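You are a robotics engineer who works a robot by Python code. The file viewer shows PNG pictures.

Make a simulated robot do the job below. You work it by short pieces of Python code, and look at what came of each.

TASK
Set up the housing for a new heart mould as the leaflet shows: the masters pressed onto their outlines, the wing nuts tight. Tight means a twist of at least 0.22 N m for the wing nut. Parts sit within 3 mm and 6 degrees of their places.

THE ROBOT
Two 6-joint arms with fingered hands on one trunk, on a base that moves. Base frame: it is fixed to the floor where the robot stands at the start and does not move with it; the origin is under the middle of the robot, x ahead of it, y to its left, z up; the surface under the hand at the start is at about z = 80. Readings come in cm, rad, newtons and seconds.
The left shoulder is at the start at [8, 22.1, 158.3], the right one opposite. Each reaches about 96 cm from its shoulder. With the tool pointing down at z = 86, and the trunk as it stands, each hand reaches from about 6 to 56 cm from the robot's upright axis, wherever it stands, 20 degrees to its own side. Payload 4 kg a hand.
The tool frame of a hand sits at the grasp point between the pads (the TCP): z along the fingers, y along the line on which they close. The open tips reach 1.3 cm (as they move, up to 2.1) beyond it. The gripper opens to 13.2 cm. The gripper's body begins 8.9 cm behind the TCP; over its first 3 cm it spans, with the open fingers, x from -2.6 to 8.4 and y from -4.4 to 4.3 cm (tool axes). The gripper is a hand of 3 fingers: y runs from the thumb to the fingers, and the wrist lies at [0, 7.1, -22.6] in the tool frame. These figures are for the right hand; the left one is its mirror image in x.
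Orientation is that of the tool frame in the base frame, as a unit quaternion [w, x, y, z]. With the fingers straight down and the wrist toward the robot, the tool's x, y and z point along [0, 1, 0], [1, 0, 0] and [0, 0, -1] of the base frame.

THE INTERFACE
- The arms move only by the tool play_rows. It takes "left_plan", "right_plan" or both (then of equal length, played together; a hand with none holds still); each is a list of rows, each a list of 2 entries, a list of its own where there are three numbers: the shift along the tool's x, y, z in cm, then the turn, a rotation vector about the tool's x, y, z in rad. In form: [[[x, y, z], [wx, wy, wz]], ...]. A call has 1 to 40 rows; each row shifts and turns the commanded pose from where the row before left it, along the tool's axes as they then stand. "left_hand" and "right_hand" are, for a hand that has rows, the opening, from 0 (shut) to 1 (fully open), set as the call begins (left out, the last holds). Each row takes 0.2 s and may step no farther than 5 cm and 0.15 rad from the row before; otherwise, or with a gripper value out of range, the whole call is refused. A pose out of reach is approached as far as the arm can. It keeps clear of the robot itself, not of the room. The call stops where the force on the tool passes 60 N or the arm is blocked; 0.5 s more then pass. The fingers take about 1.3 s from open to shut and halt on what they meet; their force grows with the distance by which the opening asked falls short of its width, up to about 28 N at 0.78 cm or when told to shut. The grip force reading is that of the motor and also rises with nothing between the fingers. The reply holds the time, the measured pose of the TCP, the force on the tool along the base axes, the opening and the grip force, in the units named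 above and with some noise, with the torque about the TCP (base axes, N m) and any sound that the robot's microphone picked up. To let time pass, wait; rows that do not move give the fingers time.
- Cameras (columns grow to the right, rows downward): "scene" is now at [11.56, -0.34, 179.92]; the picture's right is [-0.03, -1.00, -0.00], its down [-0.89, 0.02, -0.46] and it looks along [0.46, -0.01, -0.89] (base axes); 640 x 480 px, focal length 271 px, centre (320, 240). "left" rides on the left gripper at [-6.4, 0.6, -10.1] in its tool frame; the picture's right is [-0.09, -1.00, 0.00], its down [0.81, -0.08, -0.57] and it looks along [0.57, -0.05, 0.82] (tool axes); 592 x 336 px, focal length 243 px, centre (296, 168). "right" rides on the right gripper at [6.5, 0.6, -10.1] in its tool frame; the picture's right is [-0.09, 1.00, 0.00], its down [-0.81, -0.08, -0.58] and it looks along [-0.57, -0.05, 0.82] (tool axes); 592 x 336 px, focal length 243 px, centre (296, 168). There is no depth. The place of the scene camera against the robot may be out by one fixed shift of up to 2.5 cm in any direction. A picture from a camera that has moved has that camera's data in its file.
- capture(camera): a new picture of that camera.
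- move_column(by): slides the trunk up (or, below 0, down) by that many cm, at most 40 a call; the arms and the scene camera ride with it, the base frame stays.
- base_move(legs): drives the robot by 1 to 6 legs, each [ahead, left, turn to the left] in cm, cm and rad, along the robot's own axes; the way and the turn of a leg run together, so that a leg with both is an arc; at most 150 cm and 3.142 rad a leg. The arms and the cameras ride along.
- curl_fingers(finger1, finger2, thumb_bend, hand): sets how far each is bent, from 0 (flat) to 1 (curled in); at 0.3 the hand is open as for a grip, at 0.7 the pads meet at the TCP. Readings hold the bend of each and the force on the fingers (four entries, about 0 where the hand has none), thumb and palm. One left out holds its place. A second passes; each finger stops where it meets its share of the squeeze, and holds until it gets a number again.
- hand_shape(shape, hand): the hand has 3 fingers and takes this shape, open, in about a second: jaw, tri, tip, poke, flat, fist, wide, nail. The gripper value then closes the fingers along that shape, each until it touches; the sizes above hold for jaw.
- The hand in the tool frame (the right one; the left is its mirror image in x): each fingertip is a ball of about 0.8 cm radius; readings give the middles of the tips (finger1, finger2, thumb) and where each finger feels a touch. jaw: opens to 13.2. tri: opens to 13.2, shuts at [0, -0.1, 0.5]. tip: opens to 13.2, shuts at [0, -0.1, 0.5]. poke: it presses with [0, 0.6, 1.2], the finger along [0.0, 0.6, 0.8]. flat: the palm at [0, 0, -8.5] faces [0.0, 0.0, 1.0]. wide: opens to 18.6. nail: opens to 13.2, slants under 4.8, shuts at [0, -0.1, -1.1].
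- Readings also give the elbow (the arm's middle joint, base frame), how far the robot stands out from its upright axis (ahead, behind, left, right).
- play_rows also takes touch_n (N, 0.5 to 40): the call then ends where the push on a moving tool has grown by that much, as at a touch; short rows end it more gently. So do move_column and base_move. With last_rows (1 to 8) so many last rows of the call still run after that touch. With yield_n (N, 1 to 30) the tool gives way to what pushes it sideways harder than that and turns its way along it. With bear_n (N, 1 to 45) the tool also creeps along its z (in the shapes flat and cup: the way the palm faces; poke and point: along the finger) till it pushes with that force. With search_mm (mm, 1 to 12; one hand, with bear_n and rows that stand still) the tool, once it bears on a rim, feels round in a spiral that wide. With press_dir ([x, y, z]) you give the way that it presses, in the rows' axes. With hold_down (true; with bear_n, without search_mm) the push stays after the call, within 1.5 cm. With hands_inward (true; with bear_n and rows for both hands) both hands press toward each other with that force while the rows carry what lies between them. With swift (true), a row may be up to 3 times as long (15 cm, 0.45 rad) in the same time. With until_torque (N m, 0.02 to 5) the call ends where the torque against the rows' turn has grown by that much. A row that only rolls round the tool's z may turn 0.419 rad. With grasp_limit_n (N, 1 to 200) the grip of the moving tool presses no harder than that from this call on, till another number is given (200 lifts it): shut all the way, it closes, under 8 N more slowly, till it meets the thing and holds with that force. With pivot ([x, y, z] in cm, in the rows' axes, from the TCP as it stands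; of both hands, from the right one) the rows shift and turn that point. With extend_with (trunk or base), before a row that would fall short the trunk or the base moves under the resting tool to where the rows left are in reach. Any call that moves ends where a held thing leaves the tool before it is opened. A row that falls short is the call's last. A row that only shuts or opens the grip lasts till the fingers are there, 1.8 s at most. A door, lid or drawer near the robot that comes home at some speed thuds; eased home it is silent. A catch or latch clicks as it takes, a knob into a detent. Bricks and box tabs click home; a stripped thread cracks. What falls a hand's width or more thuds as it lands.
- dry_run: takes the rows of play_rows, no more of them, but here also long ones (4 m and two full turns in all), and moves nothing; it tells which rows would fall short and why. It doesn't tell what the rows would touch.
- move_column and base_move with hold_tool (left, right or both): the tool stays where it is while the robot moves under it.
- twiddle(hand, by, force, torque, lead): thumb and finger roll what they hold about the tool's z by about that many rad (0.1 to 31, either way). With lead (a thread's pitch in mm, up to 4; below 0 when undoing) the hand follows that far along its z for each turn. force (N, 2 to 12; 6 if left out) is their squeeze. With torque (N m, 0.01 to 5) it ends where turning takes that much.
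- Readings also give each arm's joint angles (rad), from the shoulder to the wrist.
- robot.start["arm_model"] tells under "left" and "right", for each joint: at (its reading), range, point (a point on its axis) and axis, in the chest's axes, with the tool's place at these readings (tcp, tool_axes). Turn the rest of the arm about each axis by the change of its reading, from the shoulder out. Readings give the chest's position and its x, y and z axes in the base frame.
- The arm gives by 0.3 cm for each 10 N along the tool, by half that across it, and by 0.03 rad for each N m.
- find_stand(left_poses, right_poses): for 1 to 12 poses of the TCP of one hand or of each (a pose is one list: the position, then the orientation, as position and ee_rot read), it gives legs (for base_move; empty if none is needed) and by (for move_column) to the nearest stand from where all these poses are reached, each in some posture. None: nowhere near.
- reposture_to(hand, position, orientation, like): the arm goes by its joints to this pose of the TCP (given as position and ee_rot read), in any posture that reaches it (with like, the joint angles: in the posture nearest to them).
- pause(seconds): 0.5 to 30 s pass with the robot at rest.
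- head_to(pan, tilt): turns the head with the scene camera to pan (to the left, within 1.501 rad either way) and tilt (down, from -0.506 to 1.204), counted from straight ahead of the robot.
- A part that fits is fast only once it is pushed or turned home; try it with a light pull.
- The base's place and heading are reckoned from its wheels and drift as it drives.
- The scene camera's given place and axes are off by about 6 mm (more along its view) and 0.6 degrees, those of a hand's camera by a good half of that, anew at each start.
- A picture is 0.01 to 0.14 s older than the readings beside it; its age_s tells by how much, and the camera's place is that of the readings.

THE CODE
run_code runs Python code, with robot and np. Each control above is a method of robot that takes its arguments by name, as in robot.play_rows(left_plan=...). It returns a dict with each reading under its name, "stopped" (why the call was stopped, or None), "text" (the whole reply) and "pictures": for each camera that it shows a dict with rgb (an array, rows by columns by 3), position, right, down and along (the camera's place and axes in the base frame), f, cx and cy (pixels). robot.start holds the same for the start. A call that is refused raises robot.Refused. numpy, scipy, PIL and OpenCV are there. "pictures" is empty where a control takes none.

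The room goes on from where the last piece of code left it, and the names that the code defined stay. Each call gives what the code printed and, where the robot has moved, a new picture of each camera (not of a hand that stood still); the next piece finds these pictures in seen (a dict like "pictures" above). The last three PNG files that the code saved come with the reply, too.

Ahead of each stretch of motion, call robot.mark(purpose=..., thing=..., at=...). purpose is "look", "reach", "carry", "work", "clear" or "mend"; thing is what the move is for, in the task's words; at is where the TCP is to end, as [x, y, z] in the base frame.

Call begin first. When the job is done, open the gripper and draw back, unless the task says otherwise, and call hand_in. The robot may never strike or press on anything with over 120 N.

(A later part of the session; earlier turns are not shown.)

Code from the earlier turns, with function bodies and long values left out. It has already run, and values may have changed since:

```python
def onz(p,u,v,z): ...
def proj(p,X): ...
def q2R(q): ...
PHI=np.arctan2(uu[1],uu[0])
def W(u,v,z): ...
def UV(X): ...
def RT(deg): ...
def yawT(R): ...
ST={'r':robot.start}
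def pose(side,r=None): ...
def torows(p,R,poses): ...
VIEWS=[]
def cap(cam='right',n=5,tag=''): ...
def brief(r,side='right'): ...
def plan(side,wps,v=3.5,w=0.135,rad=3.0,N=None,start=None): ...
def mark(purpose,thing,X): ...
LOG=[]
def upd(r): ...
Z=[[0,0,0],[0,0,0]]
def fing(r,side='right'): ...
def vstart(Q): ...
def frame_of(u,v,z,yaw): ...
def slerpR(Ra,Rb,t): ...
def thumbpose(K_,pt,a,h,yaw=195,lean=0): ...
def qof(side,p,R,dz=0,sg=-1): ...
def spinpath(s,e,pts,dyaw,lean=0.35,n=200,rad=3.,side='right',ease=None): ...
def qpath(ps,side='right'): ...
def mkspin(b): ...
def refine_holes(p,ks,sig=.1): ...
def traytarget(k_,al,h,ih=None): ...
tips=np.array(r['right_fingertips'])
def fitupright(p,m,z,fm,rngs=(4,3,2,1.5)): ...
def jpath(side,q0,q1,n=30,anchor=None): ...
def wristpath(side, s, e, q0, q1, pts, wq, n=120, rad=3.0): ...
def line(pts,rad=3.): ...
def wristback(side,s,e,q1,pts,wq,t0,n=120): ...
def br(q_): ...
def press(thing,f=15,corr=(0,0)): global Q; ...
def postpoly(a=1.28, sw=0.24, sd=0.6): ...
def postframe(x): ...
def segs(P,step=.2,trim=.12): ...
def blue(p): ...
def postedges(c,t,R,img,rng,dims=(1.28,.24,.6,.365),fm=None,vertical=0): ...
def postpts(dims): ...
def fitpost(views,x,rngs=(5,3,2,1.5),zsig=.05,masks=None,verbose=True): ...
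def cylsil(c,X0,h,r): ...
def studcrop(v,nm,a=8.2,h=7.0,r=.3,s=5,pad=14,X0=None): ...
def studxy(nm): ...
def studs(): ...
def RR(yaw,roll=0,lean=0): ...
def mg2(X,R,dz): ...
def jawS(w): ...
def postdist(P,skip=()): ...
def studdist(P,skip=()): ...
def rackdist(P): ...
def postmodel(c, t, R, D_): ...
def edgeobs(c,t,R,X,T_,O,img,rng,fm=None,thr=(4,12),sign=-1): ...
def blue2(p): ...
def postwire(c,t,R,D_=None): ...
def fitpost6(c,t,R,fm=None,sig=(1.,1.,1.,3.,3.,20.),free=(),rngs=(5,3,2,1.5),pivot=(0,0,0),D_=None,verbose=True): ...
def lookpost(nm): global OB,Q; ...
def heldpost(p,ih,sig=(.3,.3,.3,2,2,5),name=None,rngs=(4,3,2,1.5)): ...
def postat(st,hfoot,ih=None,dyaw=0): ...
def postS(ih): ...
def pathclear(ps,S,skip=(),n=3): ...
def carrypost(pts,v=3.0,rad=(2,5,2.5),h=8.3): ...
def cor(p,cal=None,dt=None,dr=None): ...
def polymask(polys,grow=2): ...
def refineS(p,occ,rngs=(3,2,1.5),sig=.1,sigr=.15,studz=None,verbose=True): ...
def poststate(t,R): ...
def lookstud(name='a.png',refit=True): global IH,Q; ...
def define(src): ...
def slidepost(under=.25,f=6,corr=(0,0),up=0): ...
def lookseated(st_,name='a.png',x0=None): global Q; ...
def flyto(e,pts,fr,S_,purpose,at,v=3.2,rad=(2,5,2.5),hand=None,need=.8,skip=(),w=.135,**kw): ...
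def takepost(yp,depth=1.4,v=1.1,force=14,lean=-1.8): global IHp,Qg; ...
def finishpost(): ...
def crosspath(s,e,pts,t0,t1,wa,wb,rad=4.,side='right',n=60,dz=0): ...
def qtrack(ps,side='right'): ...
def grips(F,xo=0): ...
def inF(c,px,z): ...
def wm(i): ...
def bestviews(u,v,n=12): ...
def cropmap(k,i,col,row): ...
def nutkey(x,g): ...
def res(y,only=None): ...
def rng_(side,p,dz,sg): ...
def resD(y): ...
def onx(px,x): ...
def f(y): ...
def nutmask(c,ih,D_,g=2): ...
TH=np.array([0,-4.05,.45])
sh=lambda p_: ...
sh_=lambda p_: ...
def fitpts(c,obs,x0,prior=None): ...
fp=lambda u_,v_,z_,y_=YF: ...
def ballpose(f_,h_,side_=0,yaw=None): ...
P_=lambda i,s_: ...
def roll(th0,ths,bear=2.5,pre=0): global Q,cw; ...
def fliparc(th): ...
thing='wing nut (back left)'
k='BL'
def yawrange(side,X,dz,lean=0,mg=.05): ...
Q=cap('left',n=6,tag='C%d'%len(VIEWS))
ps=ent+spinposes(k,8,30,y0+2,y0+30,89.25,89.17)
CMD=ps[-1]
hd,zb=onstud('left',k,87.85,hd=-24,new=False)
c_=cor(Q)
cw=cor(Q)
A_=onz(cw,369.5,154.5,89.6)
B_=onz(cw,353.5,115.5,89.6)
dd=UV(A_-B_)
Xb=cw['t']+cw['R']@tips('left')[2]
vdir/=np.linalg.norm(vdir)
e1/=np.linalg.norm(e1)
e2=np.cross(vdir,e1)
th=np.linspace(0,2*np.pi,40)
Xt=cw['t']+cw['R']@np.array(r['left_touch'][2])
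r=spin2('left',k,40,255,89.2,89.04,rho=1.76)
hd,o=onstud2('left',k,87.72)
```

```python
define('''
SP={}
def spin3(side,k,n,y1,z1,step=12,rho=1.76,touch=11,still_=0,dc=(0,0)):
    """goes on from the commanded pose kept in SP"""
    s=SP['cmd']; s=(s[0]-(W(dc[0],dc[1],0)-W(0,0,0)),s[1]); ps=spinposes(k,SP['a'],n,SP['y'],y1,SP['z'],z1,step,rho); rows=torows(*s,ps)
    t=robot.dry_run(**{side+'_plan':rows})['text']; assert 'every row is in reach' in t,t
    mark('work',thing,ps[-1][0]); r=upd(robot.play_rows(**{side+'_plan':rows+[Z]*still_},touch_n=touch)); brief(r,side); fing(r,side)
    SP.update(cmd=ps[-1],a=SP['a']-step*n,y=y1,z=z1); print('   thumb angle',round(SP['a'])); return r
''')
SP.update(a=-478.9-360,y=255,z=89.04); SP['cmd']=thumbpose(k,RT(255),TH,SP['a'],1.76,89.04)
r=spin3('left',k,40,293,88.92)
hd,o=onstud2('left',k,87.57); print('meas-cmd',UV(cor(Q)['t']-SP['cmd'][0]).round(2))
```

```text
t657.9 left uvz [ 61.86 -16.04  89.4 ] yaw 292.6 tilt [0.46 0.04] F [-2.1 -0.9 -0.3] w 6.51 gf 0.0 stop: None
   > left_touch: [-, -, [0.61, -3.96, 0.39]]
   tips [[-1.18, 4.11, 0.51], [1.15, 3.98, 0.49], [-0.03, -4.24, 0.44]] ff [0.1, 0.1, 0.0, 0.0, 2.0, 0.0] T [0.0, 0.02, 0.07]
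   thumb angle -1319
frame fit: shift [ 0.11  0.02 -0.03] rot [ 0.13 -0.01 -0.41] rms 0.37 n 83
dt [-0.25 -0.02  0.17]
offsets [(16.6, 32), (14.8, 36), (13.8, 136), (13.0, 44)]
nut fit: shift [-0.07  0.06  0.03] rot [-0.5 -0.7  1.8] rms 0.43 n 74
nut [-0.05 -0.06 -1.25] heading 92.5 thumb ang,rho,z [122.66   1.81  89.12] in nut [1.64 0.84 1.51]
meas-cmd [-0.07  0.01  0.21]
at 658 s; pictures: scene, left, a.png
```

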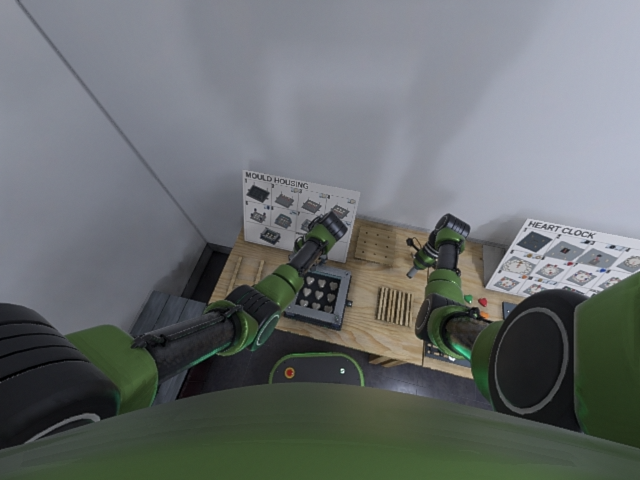

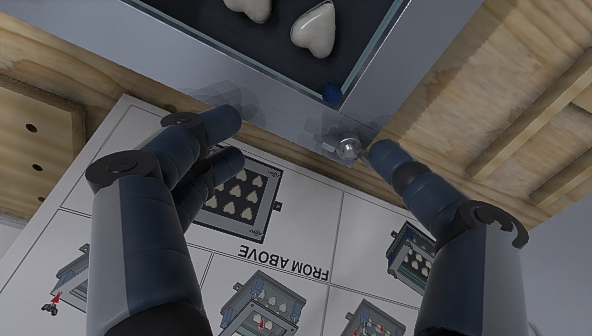

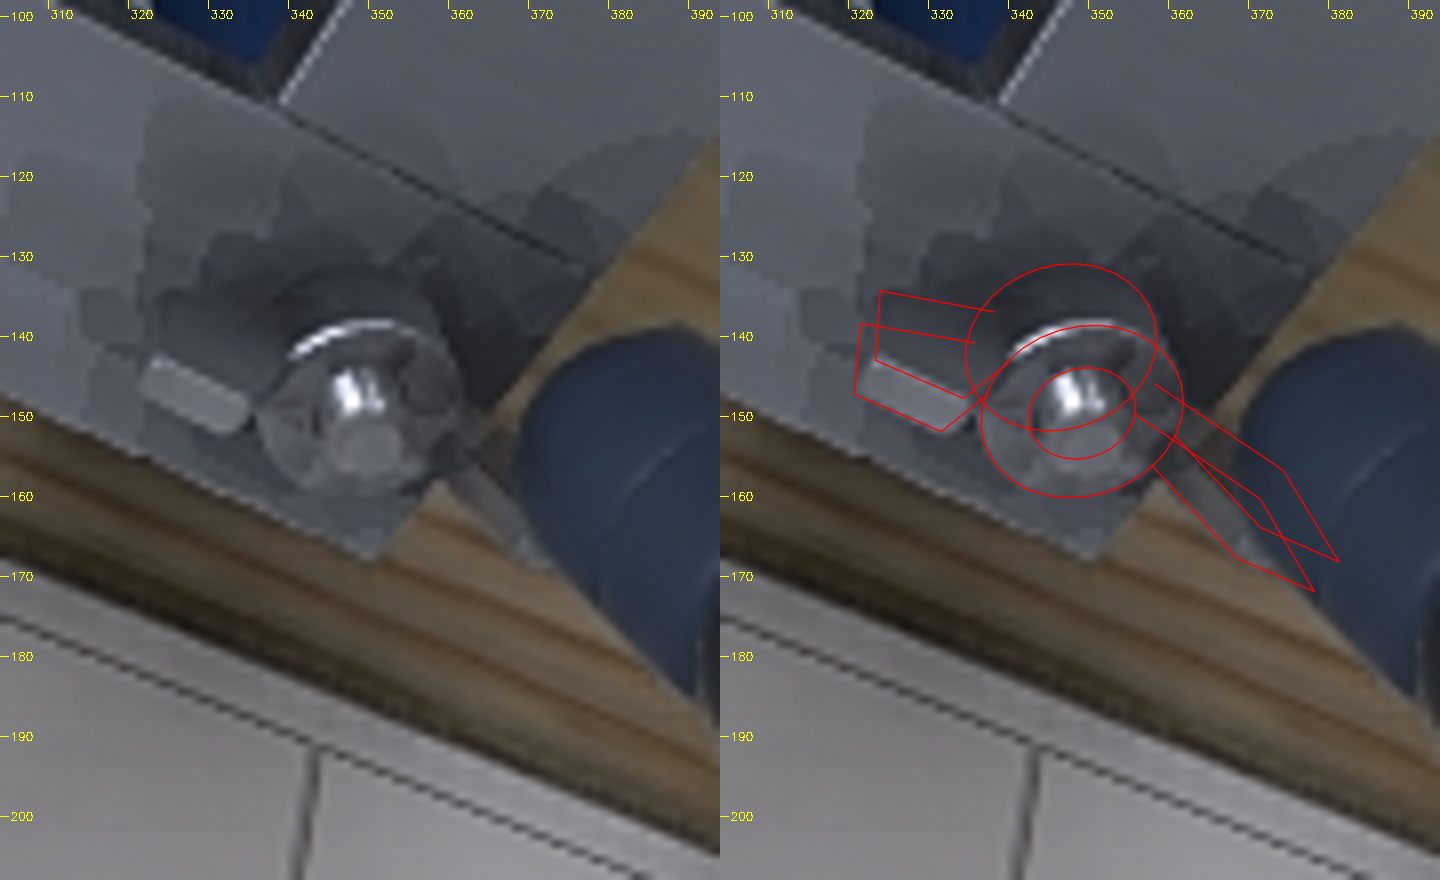

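```python
for y1 in (305,315,322):
    ps=spinposes(k,SP['a'],28,SP['y'],y1,SP['z'],88.65,12,1.76); q=qtrack(ps,'left'); print(y1,'elbow min',np.nanmin(q[:,3]).round(2),'margin',q[:,7].min().round(2),'end elbow',q[-1,3].round(2))
define('''
def spanB(k,yaw,z=88.72,px=.6): R=RT(yaw); return studtop(k)*[1,1,0]+[0,0,z]-R@np.array([px,-.03,.43]),R
''')
for y in (335,330,325,320,310,290,260,230,210): print(y,qof('left',*spanB(k,y))[0].round(2),round(qof('left',*spanB(k,y))[1],2))
for L in LOG:
    if 544<L['t']<558: print(L['t'],L['right_width'],L['right_fingertips'],L['right_finger forces'],L.get('right_touch'),L['right_wrist_torque'],L['right_contact_force'],round(yawT(q2R(L['right_ee_rot']))%360,1),L['stopped'])
```

```text
305 elbow min 0.67 margin 0.15 end elbow 0.85
315 elbow min 0.61 margin 0.13 end elbow 0.77
322 elbow min 0.56 margin 0.12 end elbow 0.72
335 [-0.48  0.44  0.    0.86 -0.17 -1.98 -0.26] 0.03
330 [-0.49  0.43  0.    0.87 -0.22 -1.97 -0.34] 0.04
325 [-0.5   0.42  0.    0.89 -0.27 -1.96 -0.42] 0.05
320 [-0.51  0.41  0.    0.91 -0.32 -1.94 -0.5 ] 0.07
310 [-0.53  0.38  0.    0.95 -0.41 -1.9  -0.65] 0.11
290 [-0.56  0.31  0.    1.05 -0.56 -1.79 -0.95] 0.22
260 [-0.59  0.2   0.    1.21 -0.69 -1.53 -1.38] 0.48
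230 [-0.57  0.1   0.    1.35 -0.68 -1.2  -1.82] 0.8
210 [-0.53  0.04  0.    1.41 -0.56 -0.99 -2.18] 0.82
545.8 1.64 [[1.13, 1.63, 0.48], [-1.24, 1.53, 0.53], [-0.04, -1.79, 0.3]] [0.0, 0.0, 0.0, 0.0, 0.1, 0.0] None [0.05, -0.01, -0.03] [0.3, 0.3, 0.3] 305.4 None
547.4 1.64 [[1.13, 1.63, 0.48], [-1.24, 1.53, 0.53], [-0.04, -1.79, 0.3]] [0.0, 0.0, 0.0, 0.1, 0.1, 0.1] None [0.01, 0.0, -0.01] [0.0, 0.1, -0.2] 304.1 None
550.7 1.14 [[1.27, 0.49, 0.16], [-1.18, 1.36, 0.44], [-0.01, -1.15, 0.35]] [0.1, 8.2, 0.1, 0.1, 10.5, 0.1] [None, [-1.48, 0.99, 0.51], [0.46, -0.71, 0.32]] [0.04, -0.01, 0.18] [-0.9, 0.9, -0.4] 266.7 stopped in row 10 (right hand): the torque grew by the amount asked; the commanded pose is now the measured one
554.5 0.99 [[1.25, 0.58, 0.35], [-1.25, 1.5, 0.53], [-0.06, -1.31, 0.39]] [0.0, 13.2, 0.1, 0.0, 11.8, 0.0] [None, [-1.51, 1.23, 0.57], [0.44, -0.93, 0.45]] [0.02, -0.03, 0.36] [3.3, 0.5, 1.2] 251.8 None
555.7 4.08 [[1.24, 2.75, 0.51], [-1.21, 2.87, 0.62], [-0.03, -3.04, 0.39]] [0.0, 0.0, 0.0, 0.0, 0.1, 0.1] None [-0.04, 0.04, -0.01] [0.2, 0.4, -0.7] 261.6 None
at 658 s; pictures: none, as the robot has not moved
```

```python
r=spin3('left',k,28,320,88.64,still_=2)
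hd,o=onstud2('left',k,87.49); print('meas-cmd',UV(cor(Q)['t']-SP['cmd'][0]).round(2)); twist('left',k,r)
```

```text
t661.7 left uvz [ 64.95 -18.33  89.33] yaw 306.0 tilt [0.69 0.32] F [0.1 1.4 0. ] w 5.94 gf 0.0 stop: stopped in row 17 (left hand): the force on the tool changed by as much as was asked; the commanded pose now lies on the row's line, as far along as the tool got
   > stopped in row 17 (left hand): the force on the tool changed by as much as was asked; the commanded pose now lies on the row's line, as far along as the tool got
   tips [[-1.18, 4.11, 0.51], [1.15, 3.98, 0.49], [-0.03, -3.59, 0.43]] ff [0.0, 0.0, 0.1, 0.0, 0.1, 0.0] T [0.01, -0.01, 0.0]
   thumb angle -1655
frame fit: shift [-0.16 -0.13 -0.02] rot [-0.14 -0.19 -0.51] rms 0.43 n 53
dt [-0.14  0.08  0.21]
offsets [(15.6, 16), (14.5, 20), (13.1, 24), (11.6, 56)]
nut fit: shift [ 0.02 -0.04  0.02] rot [ 0.1  0.4 -1.6] rms 0.47 n 77
nut [-0.03 -0.03 -1.34] heading -61.4 thumb ang,rho,z [-43.83   2.43  89.1 ] in nut [2.3  0.78 1.61]
meas-cmd [ 2.08 -2.86  0.46]
no touch, F [0.1 1.4 0. ]
at 662 s; pictures: scene, left, a.png
```

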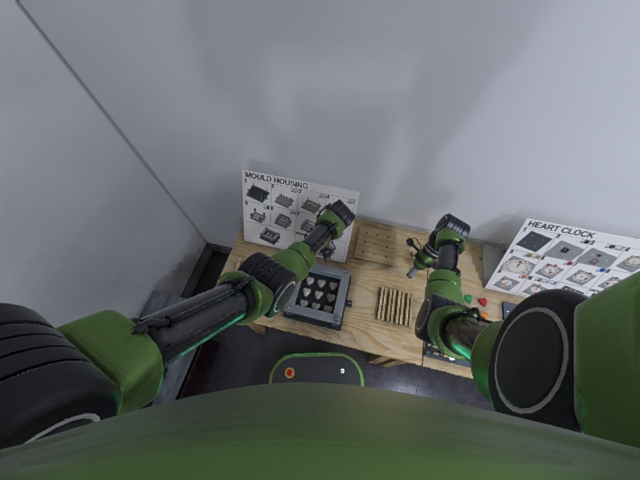

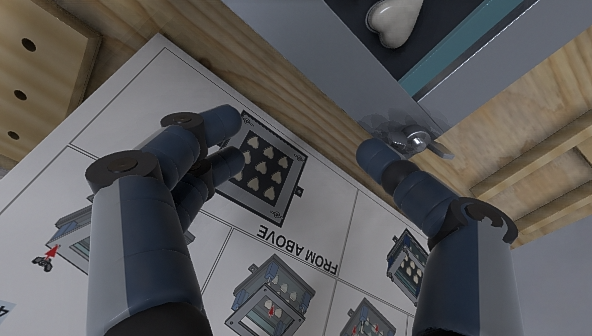

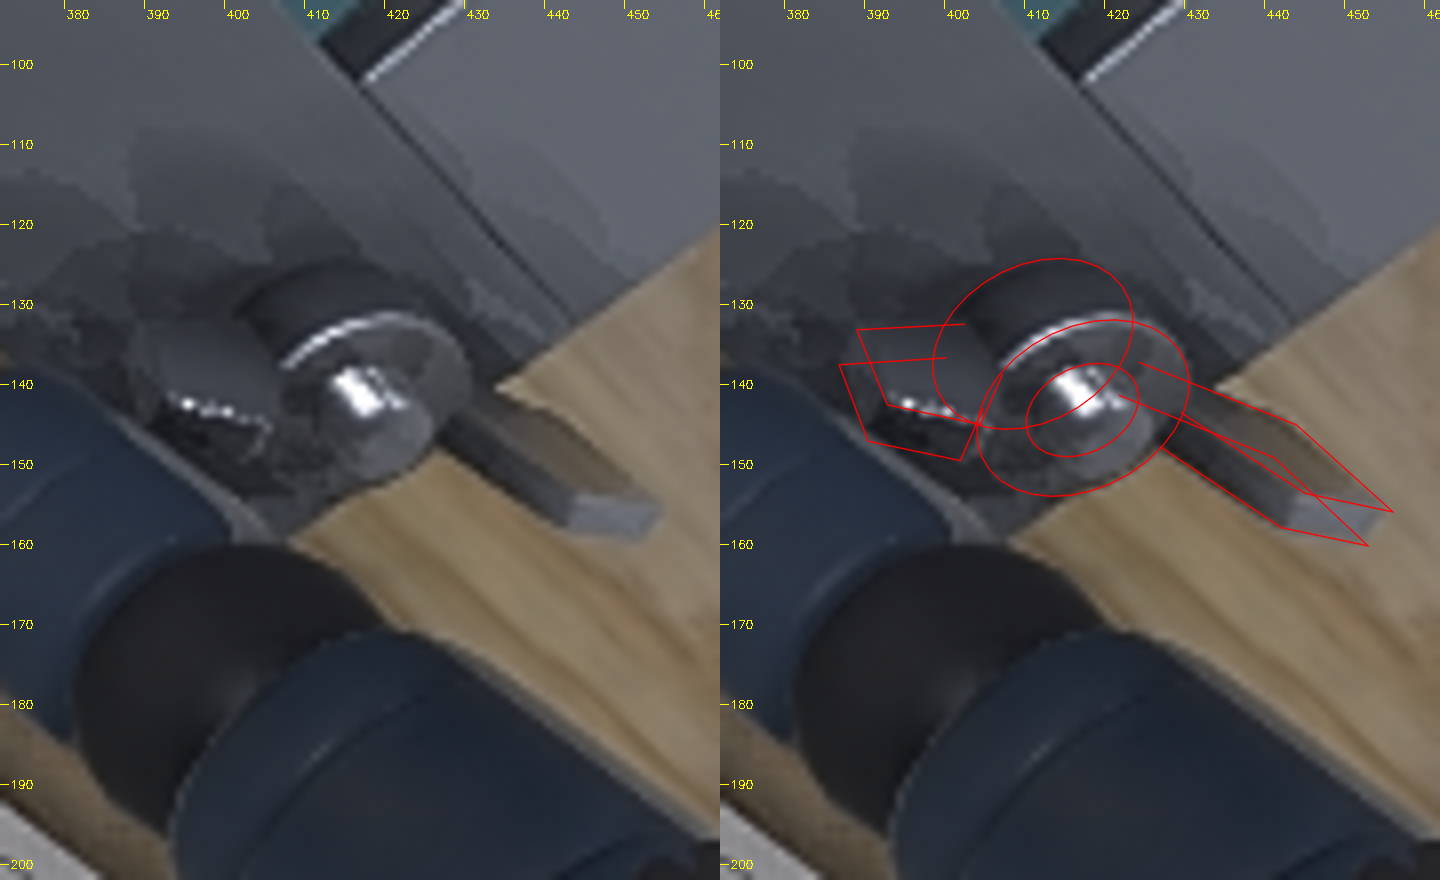

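```python
Q['dt']=W(-.14,.09,.16)-W(0,0,0); s=vstart(Q); HD=118.6
e=spanB(k,HD-170+10+360,88.78)
wps=[(s[0]+W(.15,0,1.9)-W(0,0,0),s[1]),(e[0]+[0,0,2.0],slerpR(s[1],e[1],.7)),(e[0]+[0,0,.15],e[1])]
_,ps,rows=plan('left',wps,v=1.3,w=.08,rad=.9,start=s); ps=ps+[e]; rows=torows(*s,ps)
print(len(rows),robot.dry_run(left_plan=rows)['text'][:80]); print(qtrack(ps,'left')[:,7].round(2))
o=frame_of(*UV(studtop(k))[:2],87.5,np.radians(HD))
for i,(p_,R_) in enumerate(ps):
    T=np.array([[-1.2,2.65,.5],[1.2,2.65,.5],[0,-2.7,.4]]); print(i,(((p_+T@R_.T)-o[0])@o[1]).round(1).tolist())
print(pathclear(ps,mirS(jawS(3.7)),skip=('BL',)),min(houseclear(ps,mirS(jawS(3.7)))))
```

```text
10 every row is in reach
left fingertips at the last pose, as now bent (base frame)
[0.2  0.14 0.11 0.08 0.05 0.03 0.03 0.05 0.06 0.07]
0 [[-8.7, -0.4, 2.1], [-8.4, -2.8, 2.1], [-3.2, -0.9, 2.2]]
1 [[-8.4, -0.4, 3.2], [-8.1, -2.8, 3.2], [-3.0, -0.9, 3.3]]
2 [[-7.3, -0.1, 3.3], [-6.9, -2.5, 3.4], [-1.9, -0.4, 3.4]]
3 [[-6.2, 0.2, 3.3], [-5.7, -2.2, 3.3], [-0.7, 0.0, 3.4]]
4 [[-5.1, 0.4, 3.3], [-4.5, -1.9, 3.3], [0.4, 0.5, 3.4]]
5 [[-4.0, 0.7, 3.2], [-3.3, -1.6, 3.2], [1.5, 1.0, 3.3]]
6 [[-3.1, 0.9, 2.6], [-2.4, -1.4, 2.6], [2.3, 1.4, 2.7]]
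7 [[-3.1, 0.8, 1.7], [-2.3, -1.5, 1.7], [2.3, 1.4, 1.8]]
8 [[-3.1, 0.8, 1.4], [-2.3, -1.5, 1.4], [2.3, 1.5, 1.5]]
9 [[-3.1, 0.8, 1.2], [-2.3, -1.5, 1.2], [2.3, 1.5, 1.3]]
[ 1.   1.5  5.5 23.2] 0.5
at 662 s; pictures: scene
```

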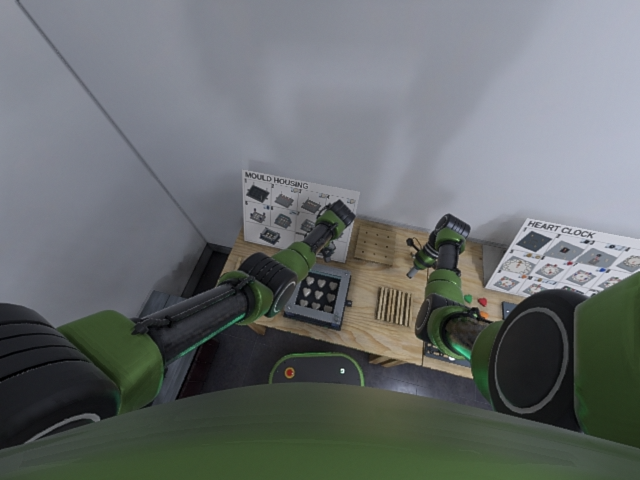

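```python
mark('reach',thing,e[0])
r=upd(robot.play_rows(left_plan=rows,left_hand=.28,touch_n=4)); brief(r,'left'); fing(r,'left')
define('''
def nutlook(side,k,hd,zb=87.49,name='a.png',sz=.015):
    global Q
    dt=Q.get('dt',0); Q=cap(side,n=10,tag='T%d'%len(VIEWS)); Q['dt']=dt; c0=cor(Q); x_=UV(studtop(k)); o=frame_of(x_[0],x_[1],zb,np.radians(hd))
    cw=housedt(Q,inhand(c0,o),side,k,sz=sz); o=fitnut(cw,*o,fm=ownmask(side,1),sig=(.1,.1,.02,.5,.5,5),rngs=(2.5,2,1.5,1.2)); hd=np.degrees(np.arctan2(o[1][1,0],o[1][0,0])-PHI)
    nutpic(Q,cw,o,name,h=45); ih=inhand(cw,o)
    print('nut',UV(o[0]-studtop(k)).round(2),'heading %.1f'%hd,'in tool',ih[0].round(2),'wing dir %.1f'%(np.degrees(np.arctan2(ih[1][1,0],ih[1][0,0]))%180),'tips in nut',((tips(side)-ih[0])@ih[1]).round(2).tolist()); return hd,ih
''')
hd,ihn=nutlook('left',k,HD)
```

```text
t665.8 left uvz [ 60.68 -14.03  89.1 ] yaw 318.8 tilt [0.16 0.16] F [ 0.1 -0.1 -0.7] w 3.66 gf 0.0 stop: None
   tips [[-1.27, 2.63, 0.42], [1.16, 2.51, 0.48], [0.02, -2.67, 0.47]] ff [0.1, 0.0, 0.0, 0.0, 0.0, 0.0] T [0.0, -0.02, -0.01]
frame fit: shift [-0.05  0.08 -0.02] rot [ 0.05 -0.09 -0.18] rms 0.33 n 58
dt [-0.09  0.01  0.18]
nut fit: shift [-0.04  0.02  0.01] rot [-0.3 -0.1 -0.1] rms 0.42 n 83
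nut [ 0.   -0.04 -1.35] heading 118.5 in tool [0.44 0.06 1.79] wing dir 110.3 tips in nut [[-3.0, 0.72, 1.37], [-2.05, -1.52, 1.3], [2.42, 1.34, 1.31]]
at 666 s; pictures: scene, left, a.png
```

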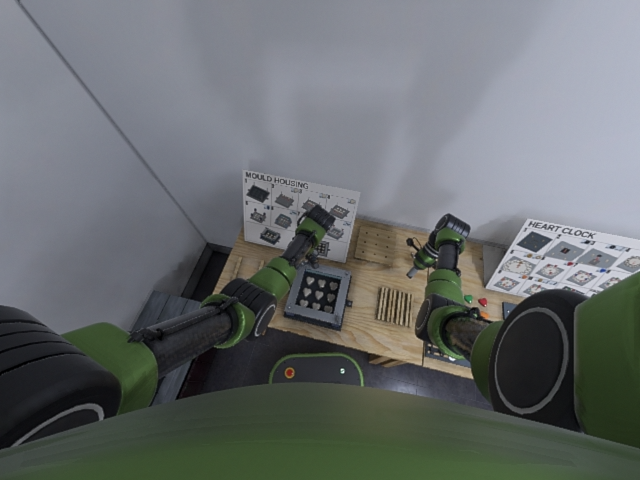

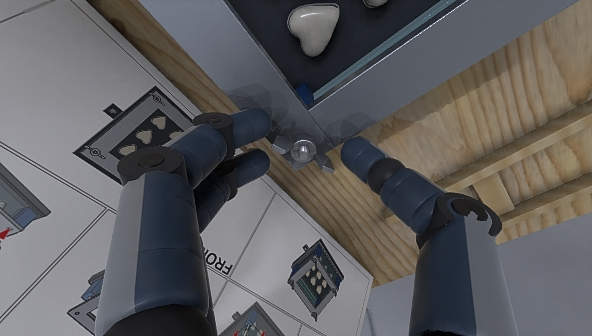

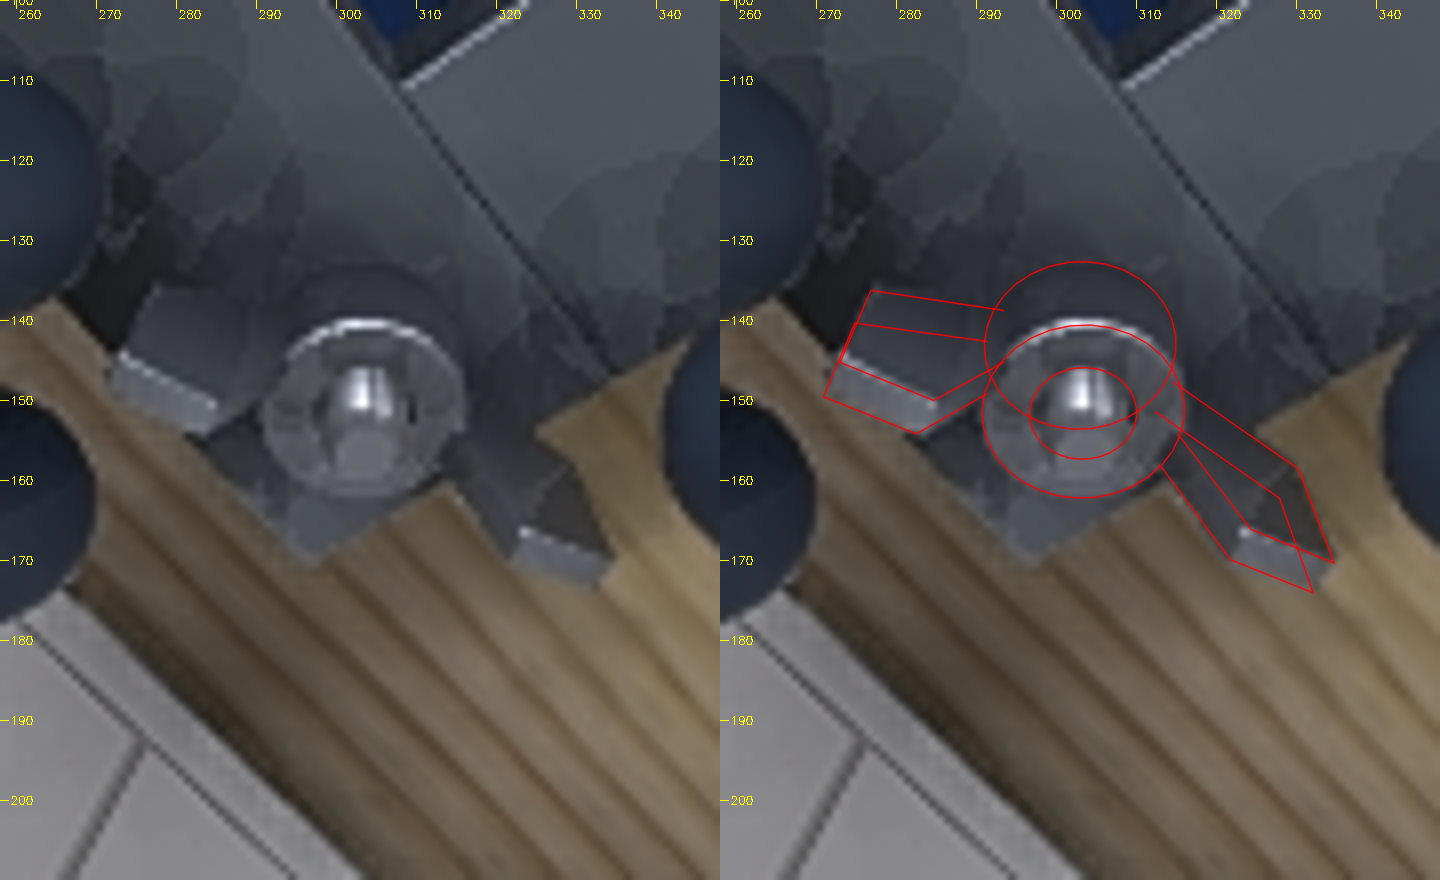

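```python
PB=[.6,-.03,.43]
rows=[[[-.15,.09,.08],[0,0,0]]]+[[[0,0,0],[0,0,float(np.radians(4))]]]*27
print(robot.dry_run(left_plan=rows,pivot=PB)['text'][:60])
mark('work',thing,spanB(k,240,88.72)[0])
r=upd(robot.play_rows(left_plan=rows,left_hand=.06,pivot=PB,until_torque=.32)); brief(r,'left'); fing(r,'left')
yw=yawT(pose('left')[1])%360
hd,ihn=nutlook('left',k,yw+90-100-180); twist2('left',k,r)
```

```text
every row is in reach
left fingertips at the last pose, as n
t673.0 left uvz [ 60.43 -13.58  89.01] yaw 242.4 tilt [0.03 0.38] F [-0.5 -1.6  0.4] w 1.0 gf 8.1 stop: stopped in row 22 (left hand): the torque grew by the amount asked; the commanded pose is now the measured one
   > left_touch: [-, [0.63, 1.07, 0.46], [0.61, -0.87, 0.47]]
   > stopped in row 22 (left hand): the torque grew by the amount asked; the commanded pose is now the measured one
   tips [[-1.19, 0.77, 0.5], [1.26, 1.17, 0.43], [0.03, -0.67, 0.05]] ff [0.0, 5.1, 0.0, 0.1, 10.4, 0.0] T [-0.01, -0.01, 0.04]
frame fit: shift [ 0.07 -0.03 -0.  ] rot [ 0.18  0.06 -0.22] rms 0.26 n 71
dt [-0.16  0.04  0.18]
nut fit: shift [-0.04 -0.02  0.  ] rot [-0.  0.  0.] rms 0.28 n 13
nut [-0.01 -0.04 -1.36] heading 52.6 in tool [ 0.66 -0.13  1.71] wing dir 99.9 tips in nut [[-1.21, 1.67, 1.2], [-1.18, -0.82, 1.27], [0.42, 0.71, 1.66]]
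wrist twist 0.051 n 1 sd [0. 0. 0.] [0. 0. 0.] F [-0.5 -1.6  0.4]
at 673 s; pictures: scene, left, a.png
```

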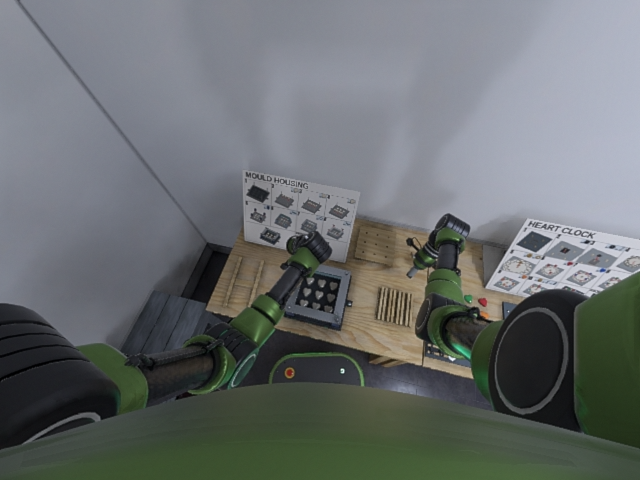

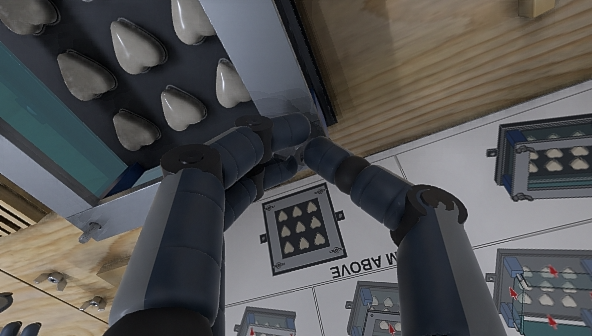

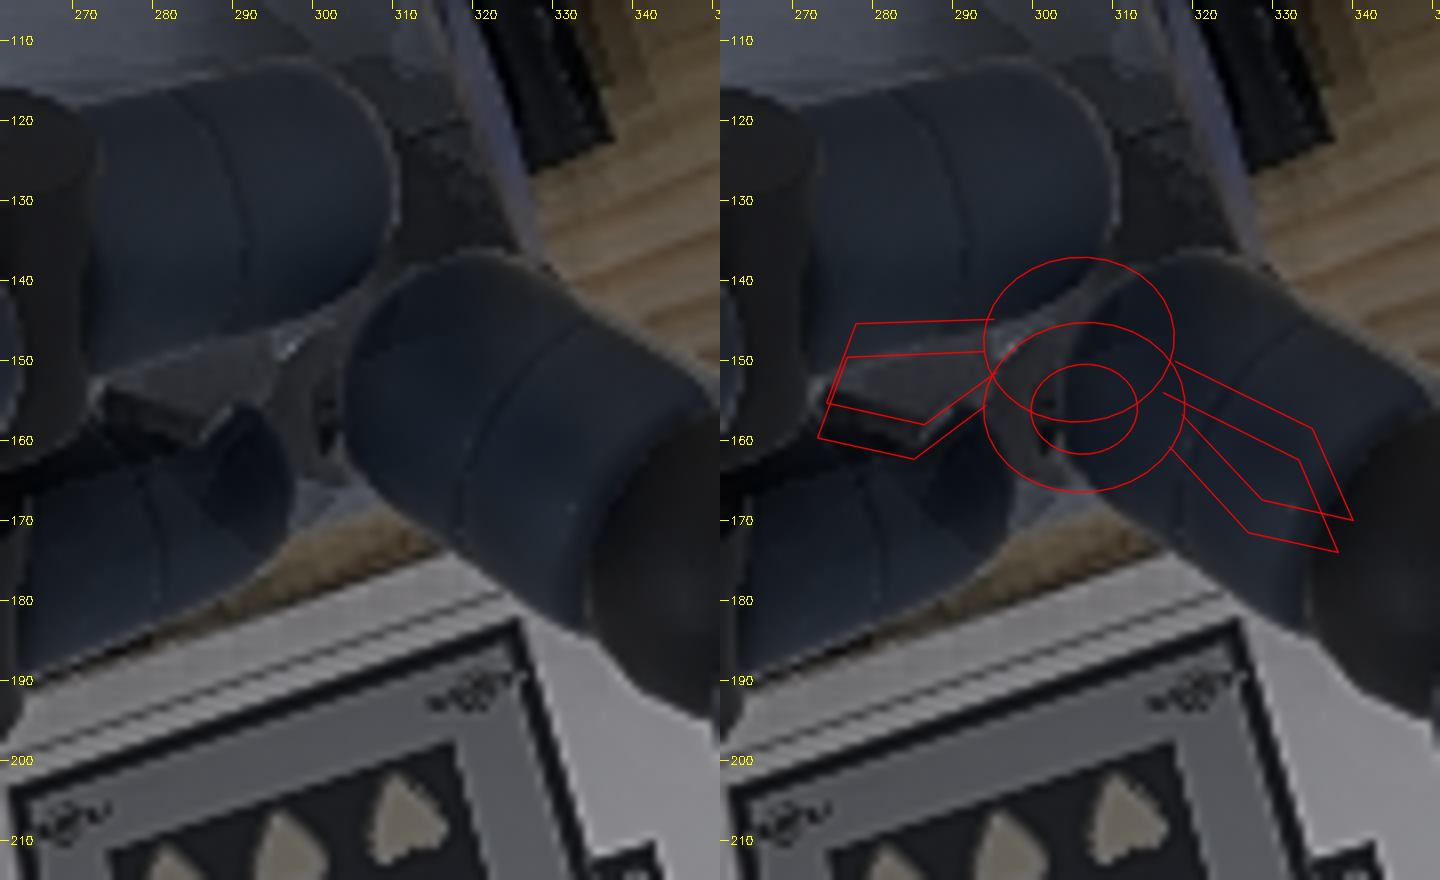

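```python
PB2=[.66,-.1,.43]
rows=[[[0,0,0],[0,0,float(np.radians(4))]]]*3+[Z]*3
r=upd(robot.play_rows(left_plan=rows,pivot=PB2,until_torque=.42)); brief(r,'left'); fing(r,'left')
yw=yawT(pose('left')[1])%360
hd,ihn=nutlook('left',k,50); twist2('left',k,r)
F=np.array(r.get('left_mean force',r['left_contact_force'])); d_=cor(Q)['t']-studtop(k); print('with mean force',r['left_wrist_torque'][2]+(d_[0]*F[1]-d_[1]*F[0])/100)
```

```text
t675.6 left uvz [ 60.42 -13.36  89.11] yaw 231.1 tilt [0.12 0.41] F [-1.7 -3.9  0.2] w 1.07 gf 10.1 stop: None
   > left_mean force: [-0.29, -4.38, 0.11]
   > left_touch: [-, [0.67, 1.06, 0.52], [0.75, -1.08, 0.15]]
   > right_mean force: [0.29, 0.05, 0.17]
   tips [[-1.18, 0.93, 0.32], [1.26, 1.17, 0.43], [0.01, -0.71, 0.12]] ff [0.1, 17.3, 0.0, 0.0, 17.3, 0.0] T [0.0, -0.09, 0.34]
frame fit: shift [-0.01  0.15  0.01] rot [-0.09  0.07  0.28] rms 0.36 n 48
dt [-0.15 -0.11  0.17]
nut fit: shift [0.13 0.02 0.  ] rot [-0. -0.  0.] rms 0.48 n 10
nut [ 0.07  0.11 -1.36] heading 50.0 in tool [ 0.63 -0.37  1.8 ] wing dir 91.1 tips in nut [[-1.34, 1.78, 1.47], [-1.53, -0.66, 1.35], [0.32, 0.62, 1.68]]
wrist twist 0.369 n 1 sd [0. 0. 0.] [0. 0. 0.] F [-1.7 -3.9  0.2]
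with mean force 0.3700270772616553
at 676 s; pictures: scene, left, a.png
```

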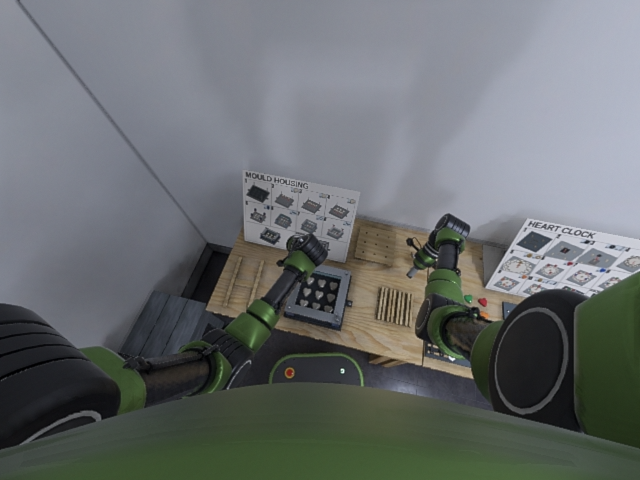

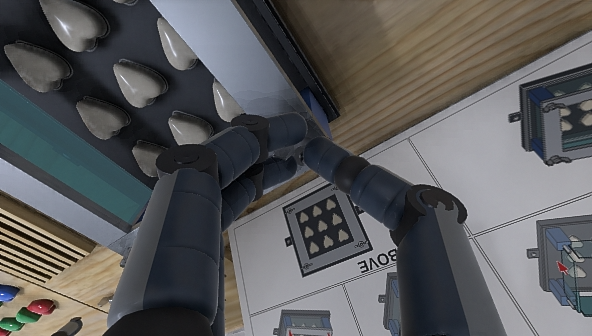

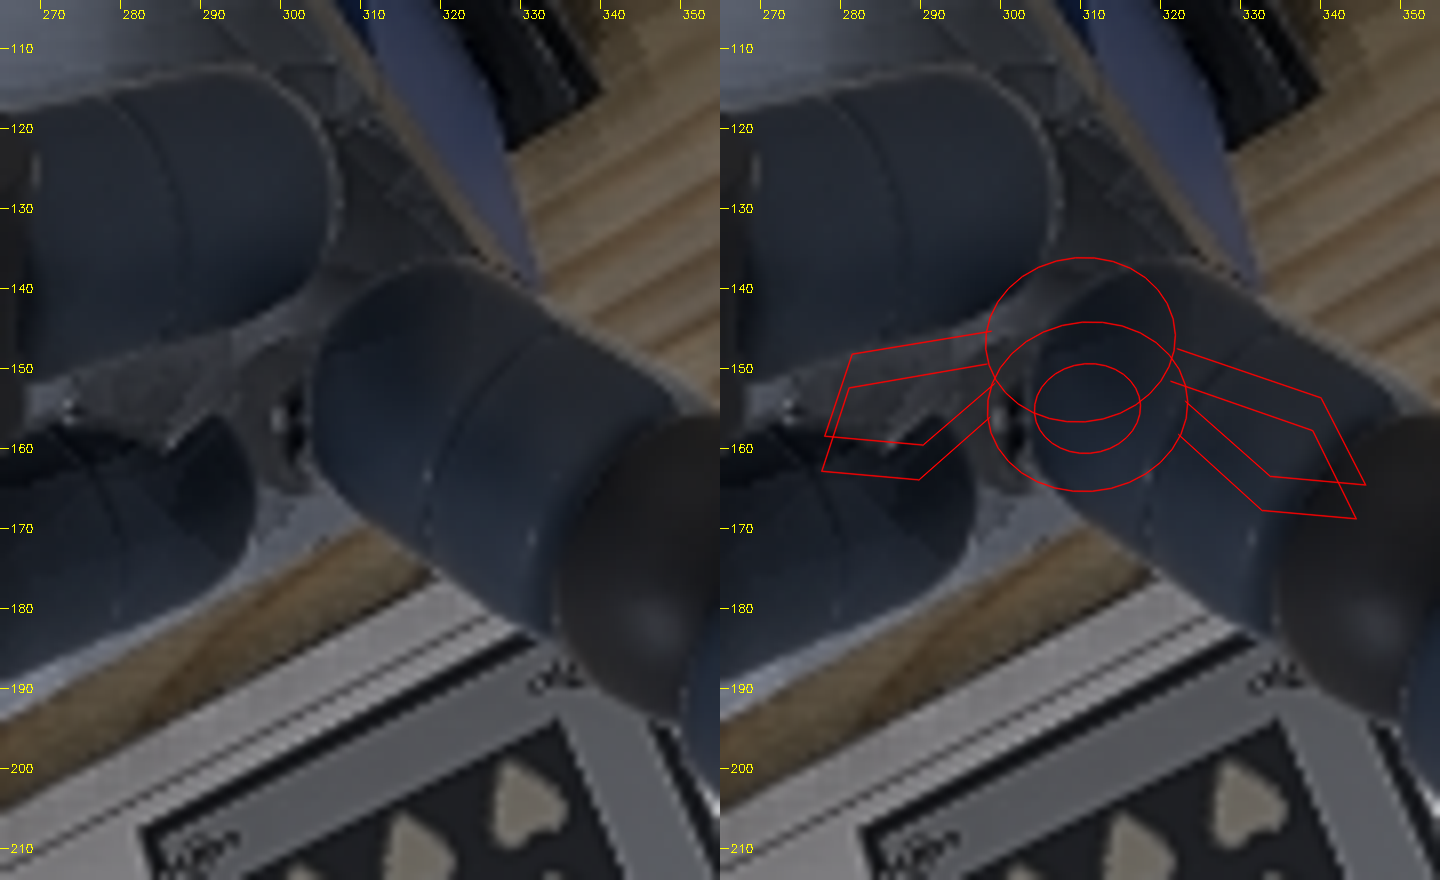

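```python
s=vstart(Q); Xc=studtop(k)
ps=turnposes(s,Xc,9,0,2); p_,R_=ps[-1]
ps+=[(p_+[0,0,h_],R_) for h_ in (.15,.9,2.2,3.6)]
mark('clear',thing,ps[-1][0])
r=upd(robot.play_rows(left_plan=torows(*s,ps),left_hand=.36)); brief(r,'left'); fing(r,'left')
hd,ihn=nutlook('left',k,45,sz=.2); QL=Q; HDS={'BL':hd}
```

```text
t678.1 left uvz [ 60.46 -13.48  92.55] yaw 239.4 tilt [-0.3   0.43] F [ 0.3 -0.3  0.2] w 4.84 gf 0.1 stop: None
   tips [[-1.23, 3.22, 0.53], [1.14, 3.12, 0.5], [0.01, -3.25, 0.39]] ff [0.0, 0.0, 0.0, 0.1, 0.0, 0.0] T [0.03, 0.01, 0.0]
frame fit: shift [-0.01 -0.17  0.04] rot [ 0.12  0.04 -0.18] rms 0.29 n 64
dt [-0.14  0.05  0.14]
nut fit: shift [-0.05 -0.06  0.  ] rot [-0.1  0.1 -1.3] rms 0.38 n 83
nut [ 0.01 -0.08 -1.36] heading 43.7 in tool [ 0.73 -0.    5.19] wing dir 105.7 tips in nut [[-3.65, 0.97, 4.66], [-2.91, -1.29, 4.67], [2.91, 1.52, 4.83]]
at 678 s; pictures: scene, left, a.png
```

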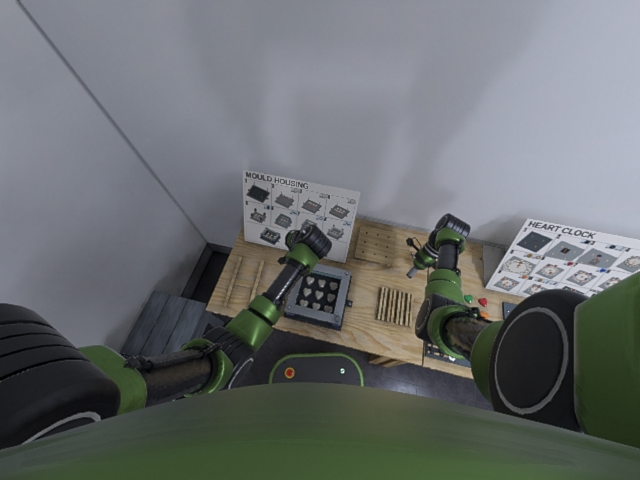

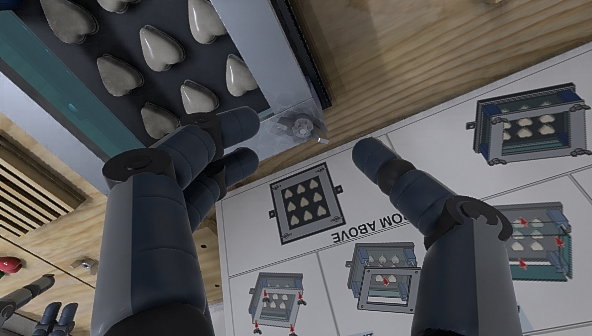

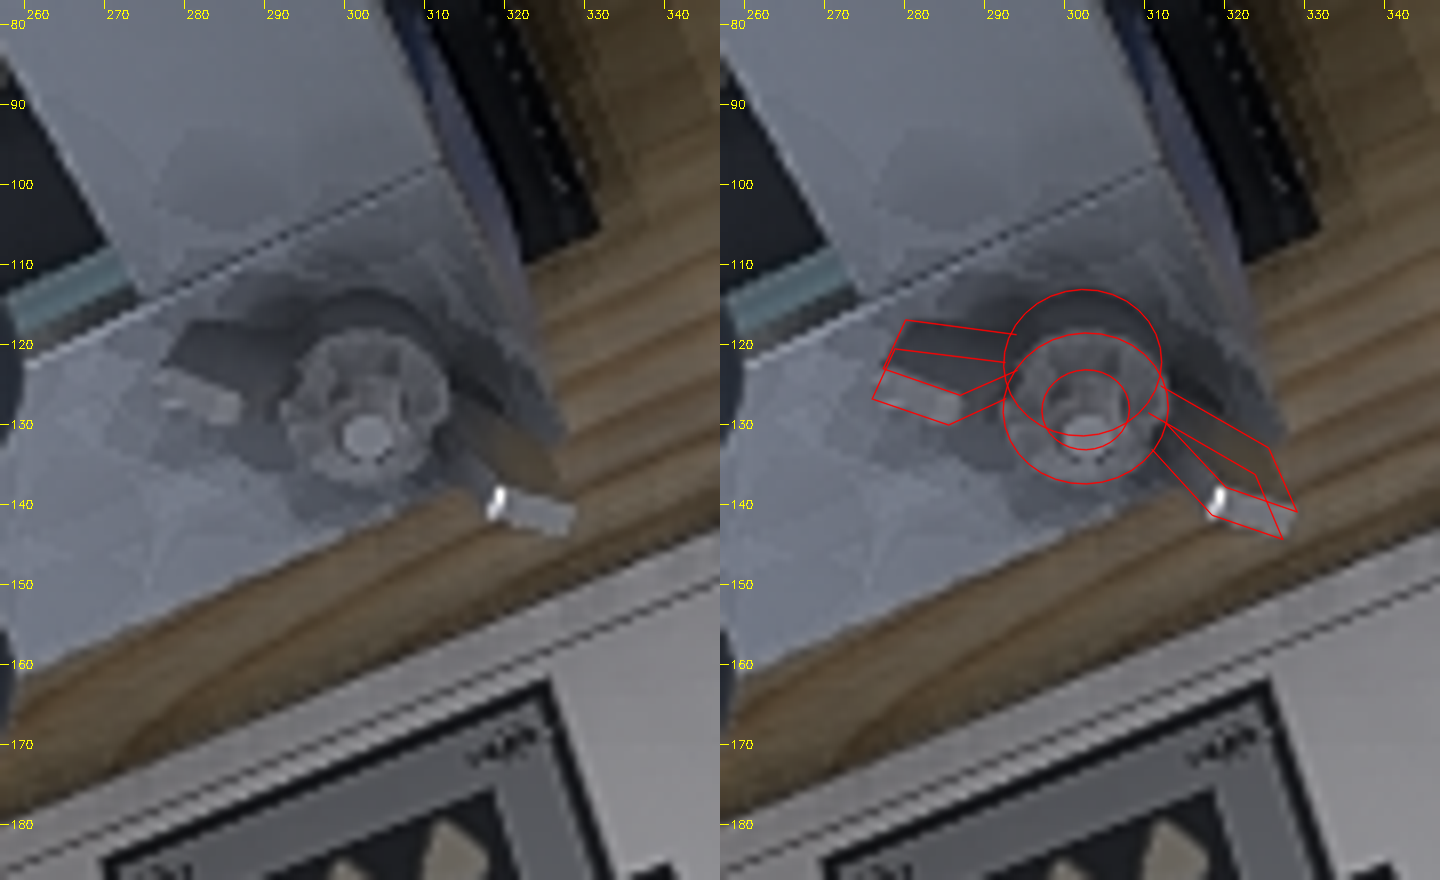

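```python
sL=vstart(QL)
Q=cap('right',n=8,tag='P%d'%len(VIEWS)); Q['dt']=W(-.13,-.05,-.1)-W(0,0,0); c=cor(Q)
ON=fitnut(c,*nutframe('B'),fm=ownmask('right',1),sig=(.3,.3,.02,.1,.1,5)); print(UV(ON[0]).round(2),np.degrees(np.arctan2(ON[1][1,0],ON[1][0,0])-PHI)); nutpic(Q,c,ON,'a.png',h=40)
pB,RB,yB=pinchpose('right',ON,327,1,zb=1.3); sR=vstart(Q); print(UV(sR[0]).round(2),UV(pB).round(2),yB)
for X in [(38,10,100),(42,12,100),(45,15,98)]:
    print(X,[round(qof('left',W(*X),RT(y))[1],2) for y in (220,240,270,300)])
print(UV(np.array(ST['r']['chest position'])).round(1), UV(np.array(ST['r']['left_elbow'])).round(1))
wpsL=[(sL[0]+W(-2,3,5)-W(0,0,0),sL[1]),(W(42,12,100),RT(240))]
_,psL,rowsL=plan('left',wpsL,v=3.5,start=sL); print(len(rowsL),pathclear([sL]+psL,mirS(jawS(8))),qtrack(psL,'left')[:,7].round(2))
```

```text
nut fit: shift [ 0.13 -0.2   0.  ] rot [-0.  -0.  -0.6] rms 0.42 n 84
[ 71.06 -54.43  80.  ] -160.206404326531
[ 70.23 -54.67  86.33] [ 70.1  -54.4   81.59] 326.293595673469
(38, 10, 100) [np.float64(-0.13), np.float64(0.39), np.float64(0.45), np.float64(0.23)]
(42, 12, 100) [np.float64(-0.08), np.float64(0.4), np.float64(0.54), np.float64(0.22)]
(45, 15, 98) [np.float64(-0.11), np.float64(0.38), np.float64(0.63), np.float64(0.29)]
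[ 15.9 -31.  156.8] [ 23.9  -9.6 119.7]
12 [ 4.9  5.8 11.  27. ] [0.58 0.54 0.54 0.56 0.6  0.64 0.6  0.56 0.52 0.5  0.44 0.4 ]
at 678 s; pictures: a.png
```

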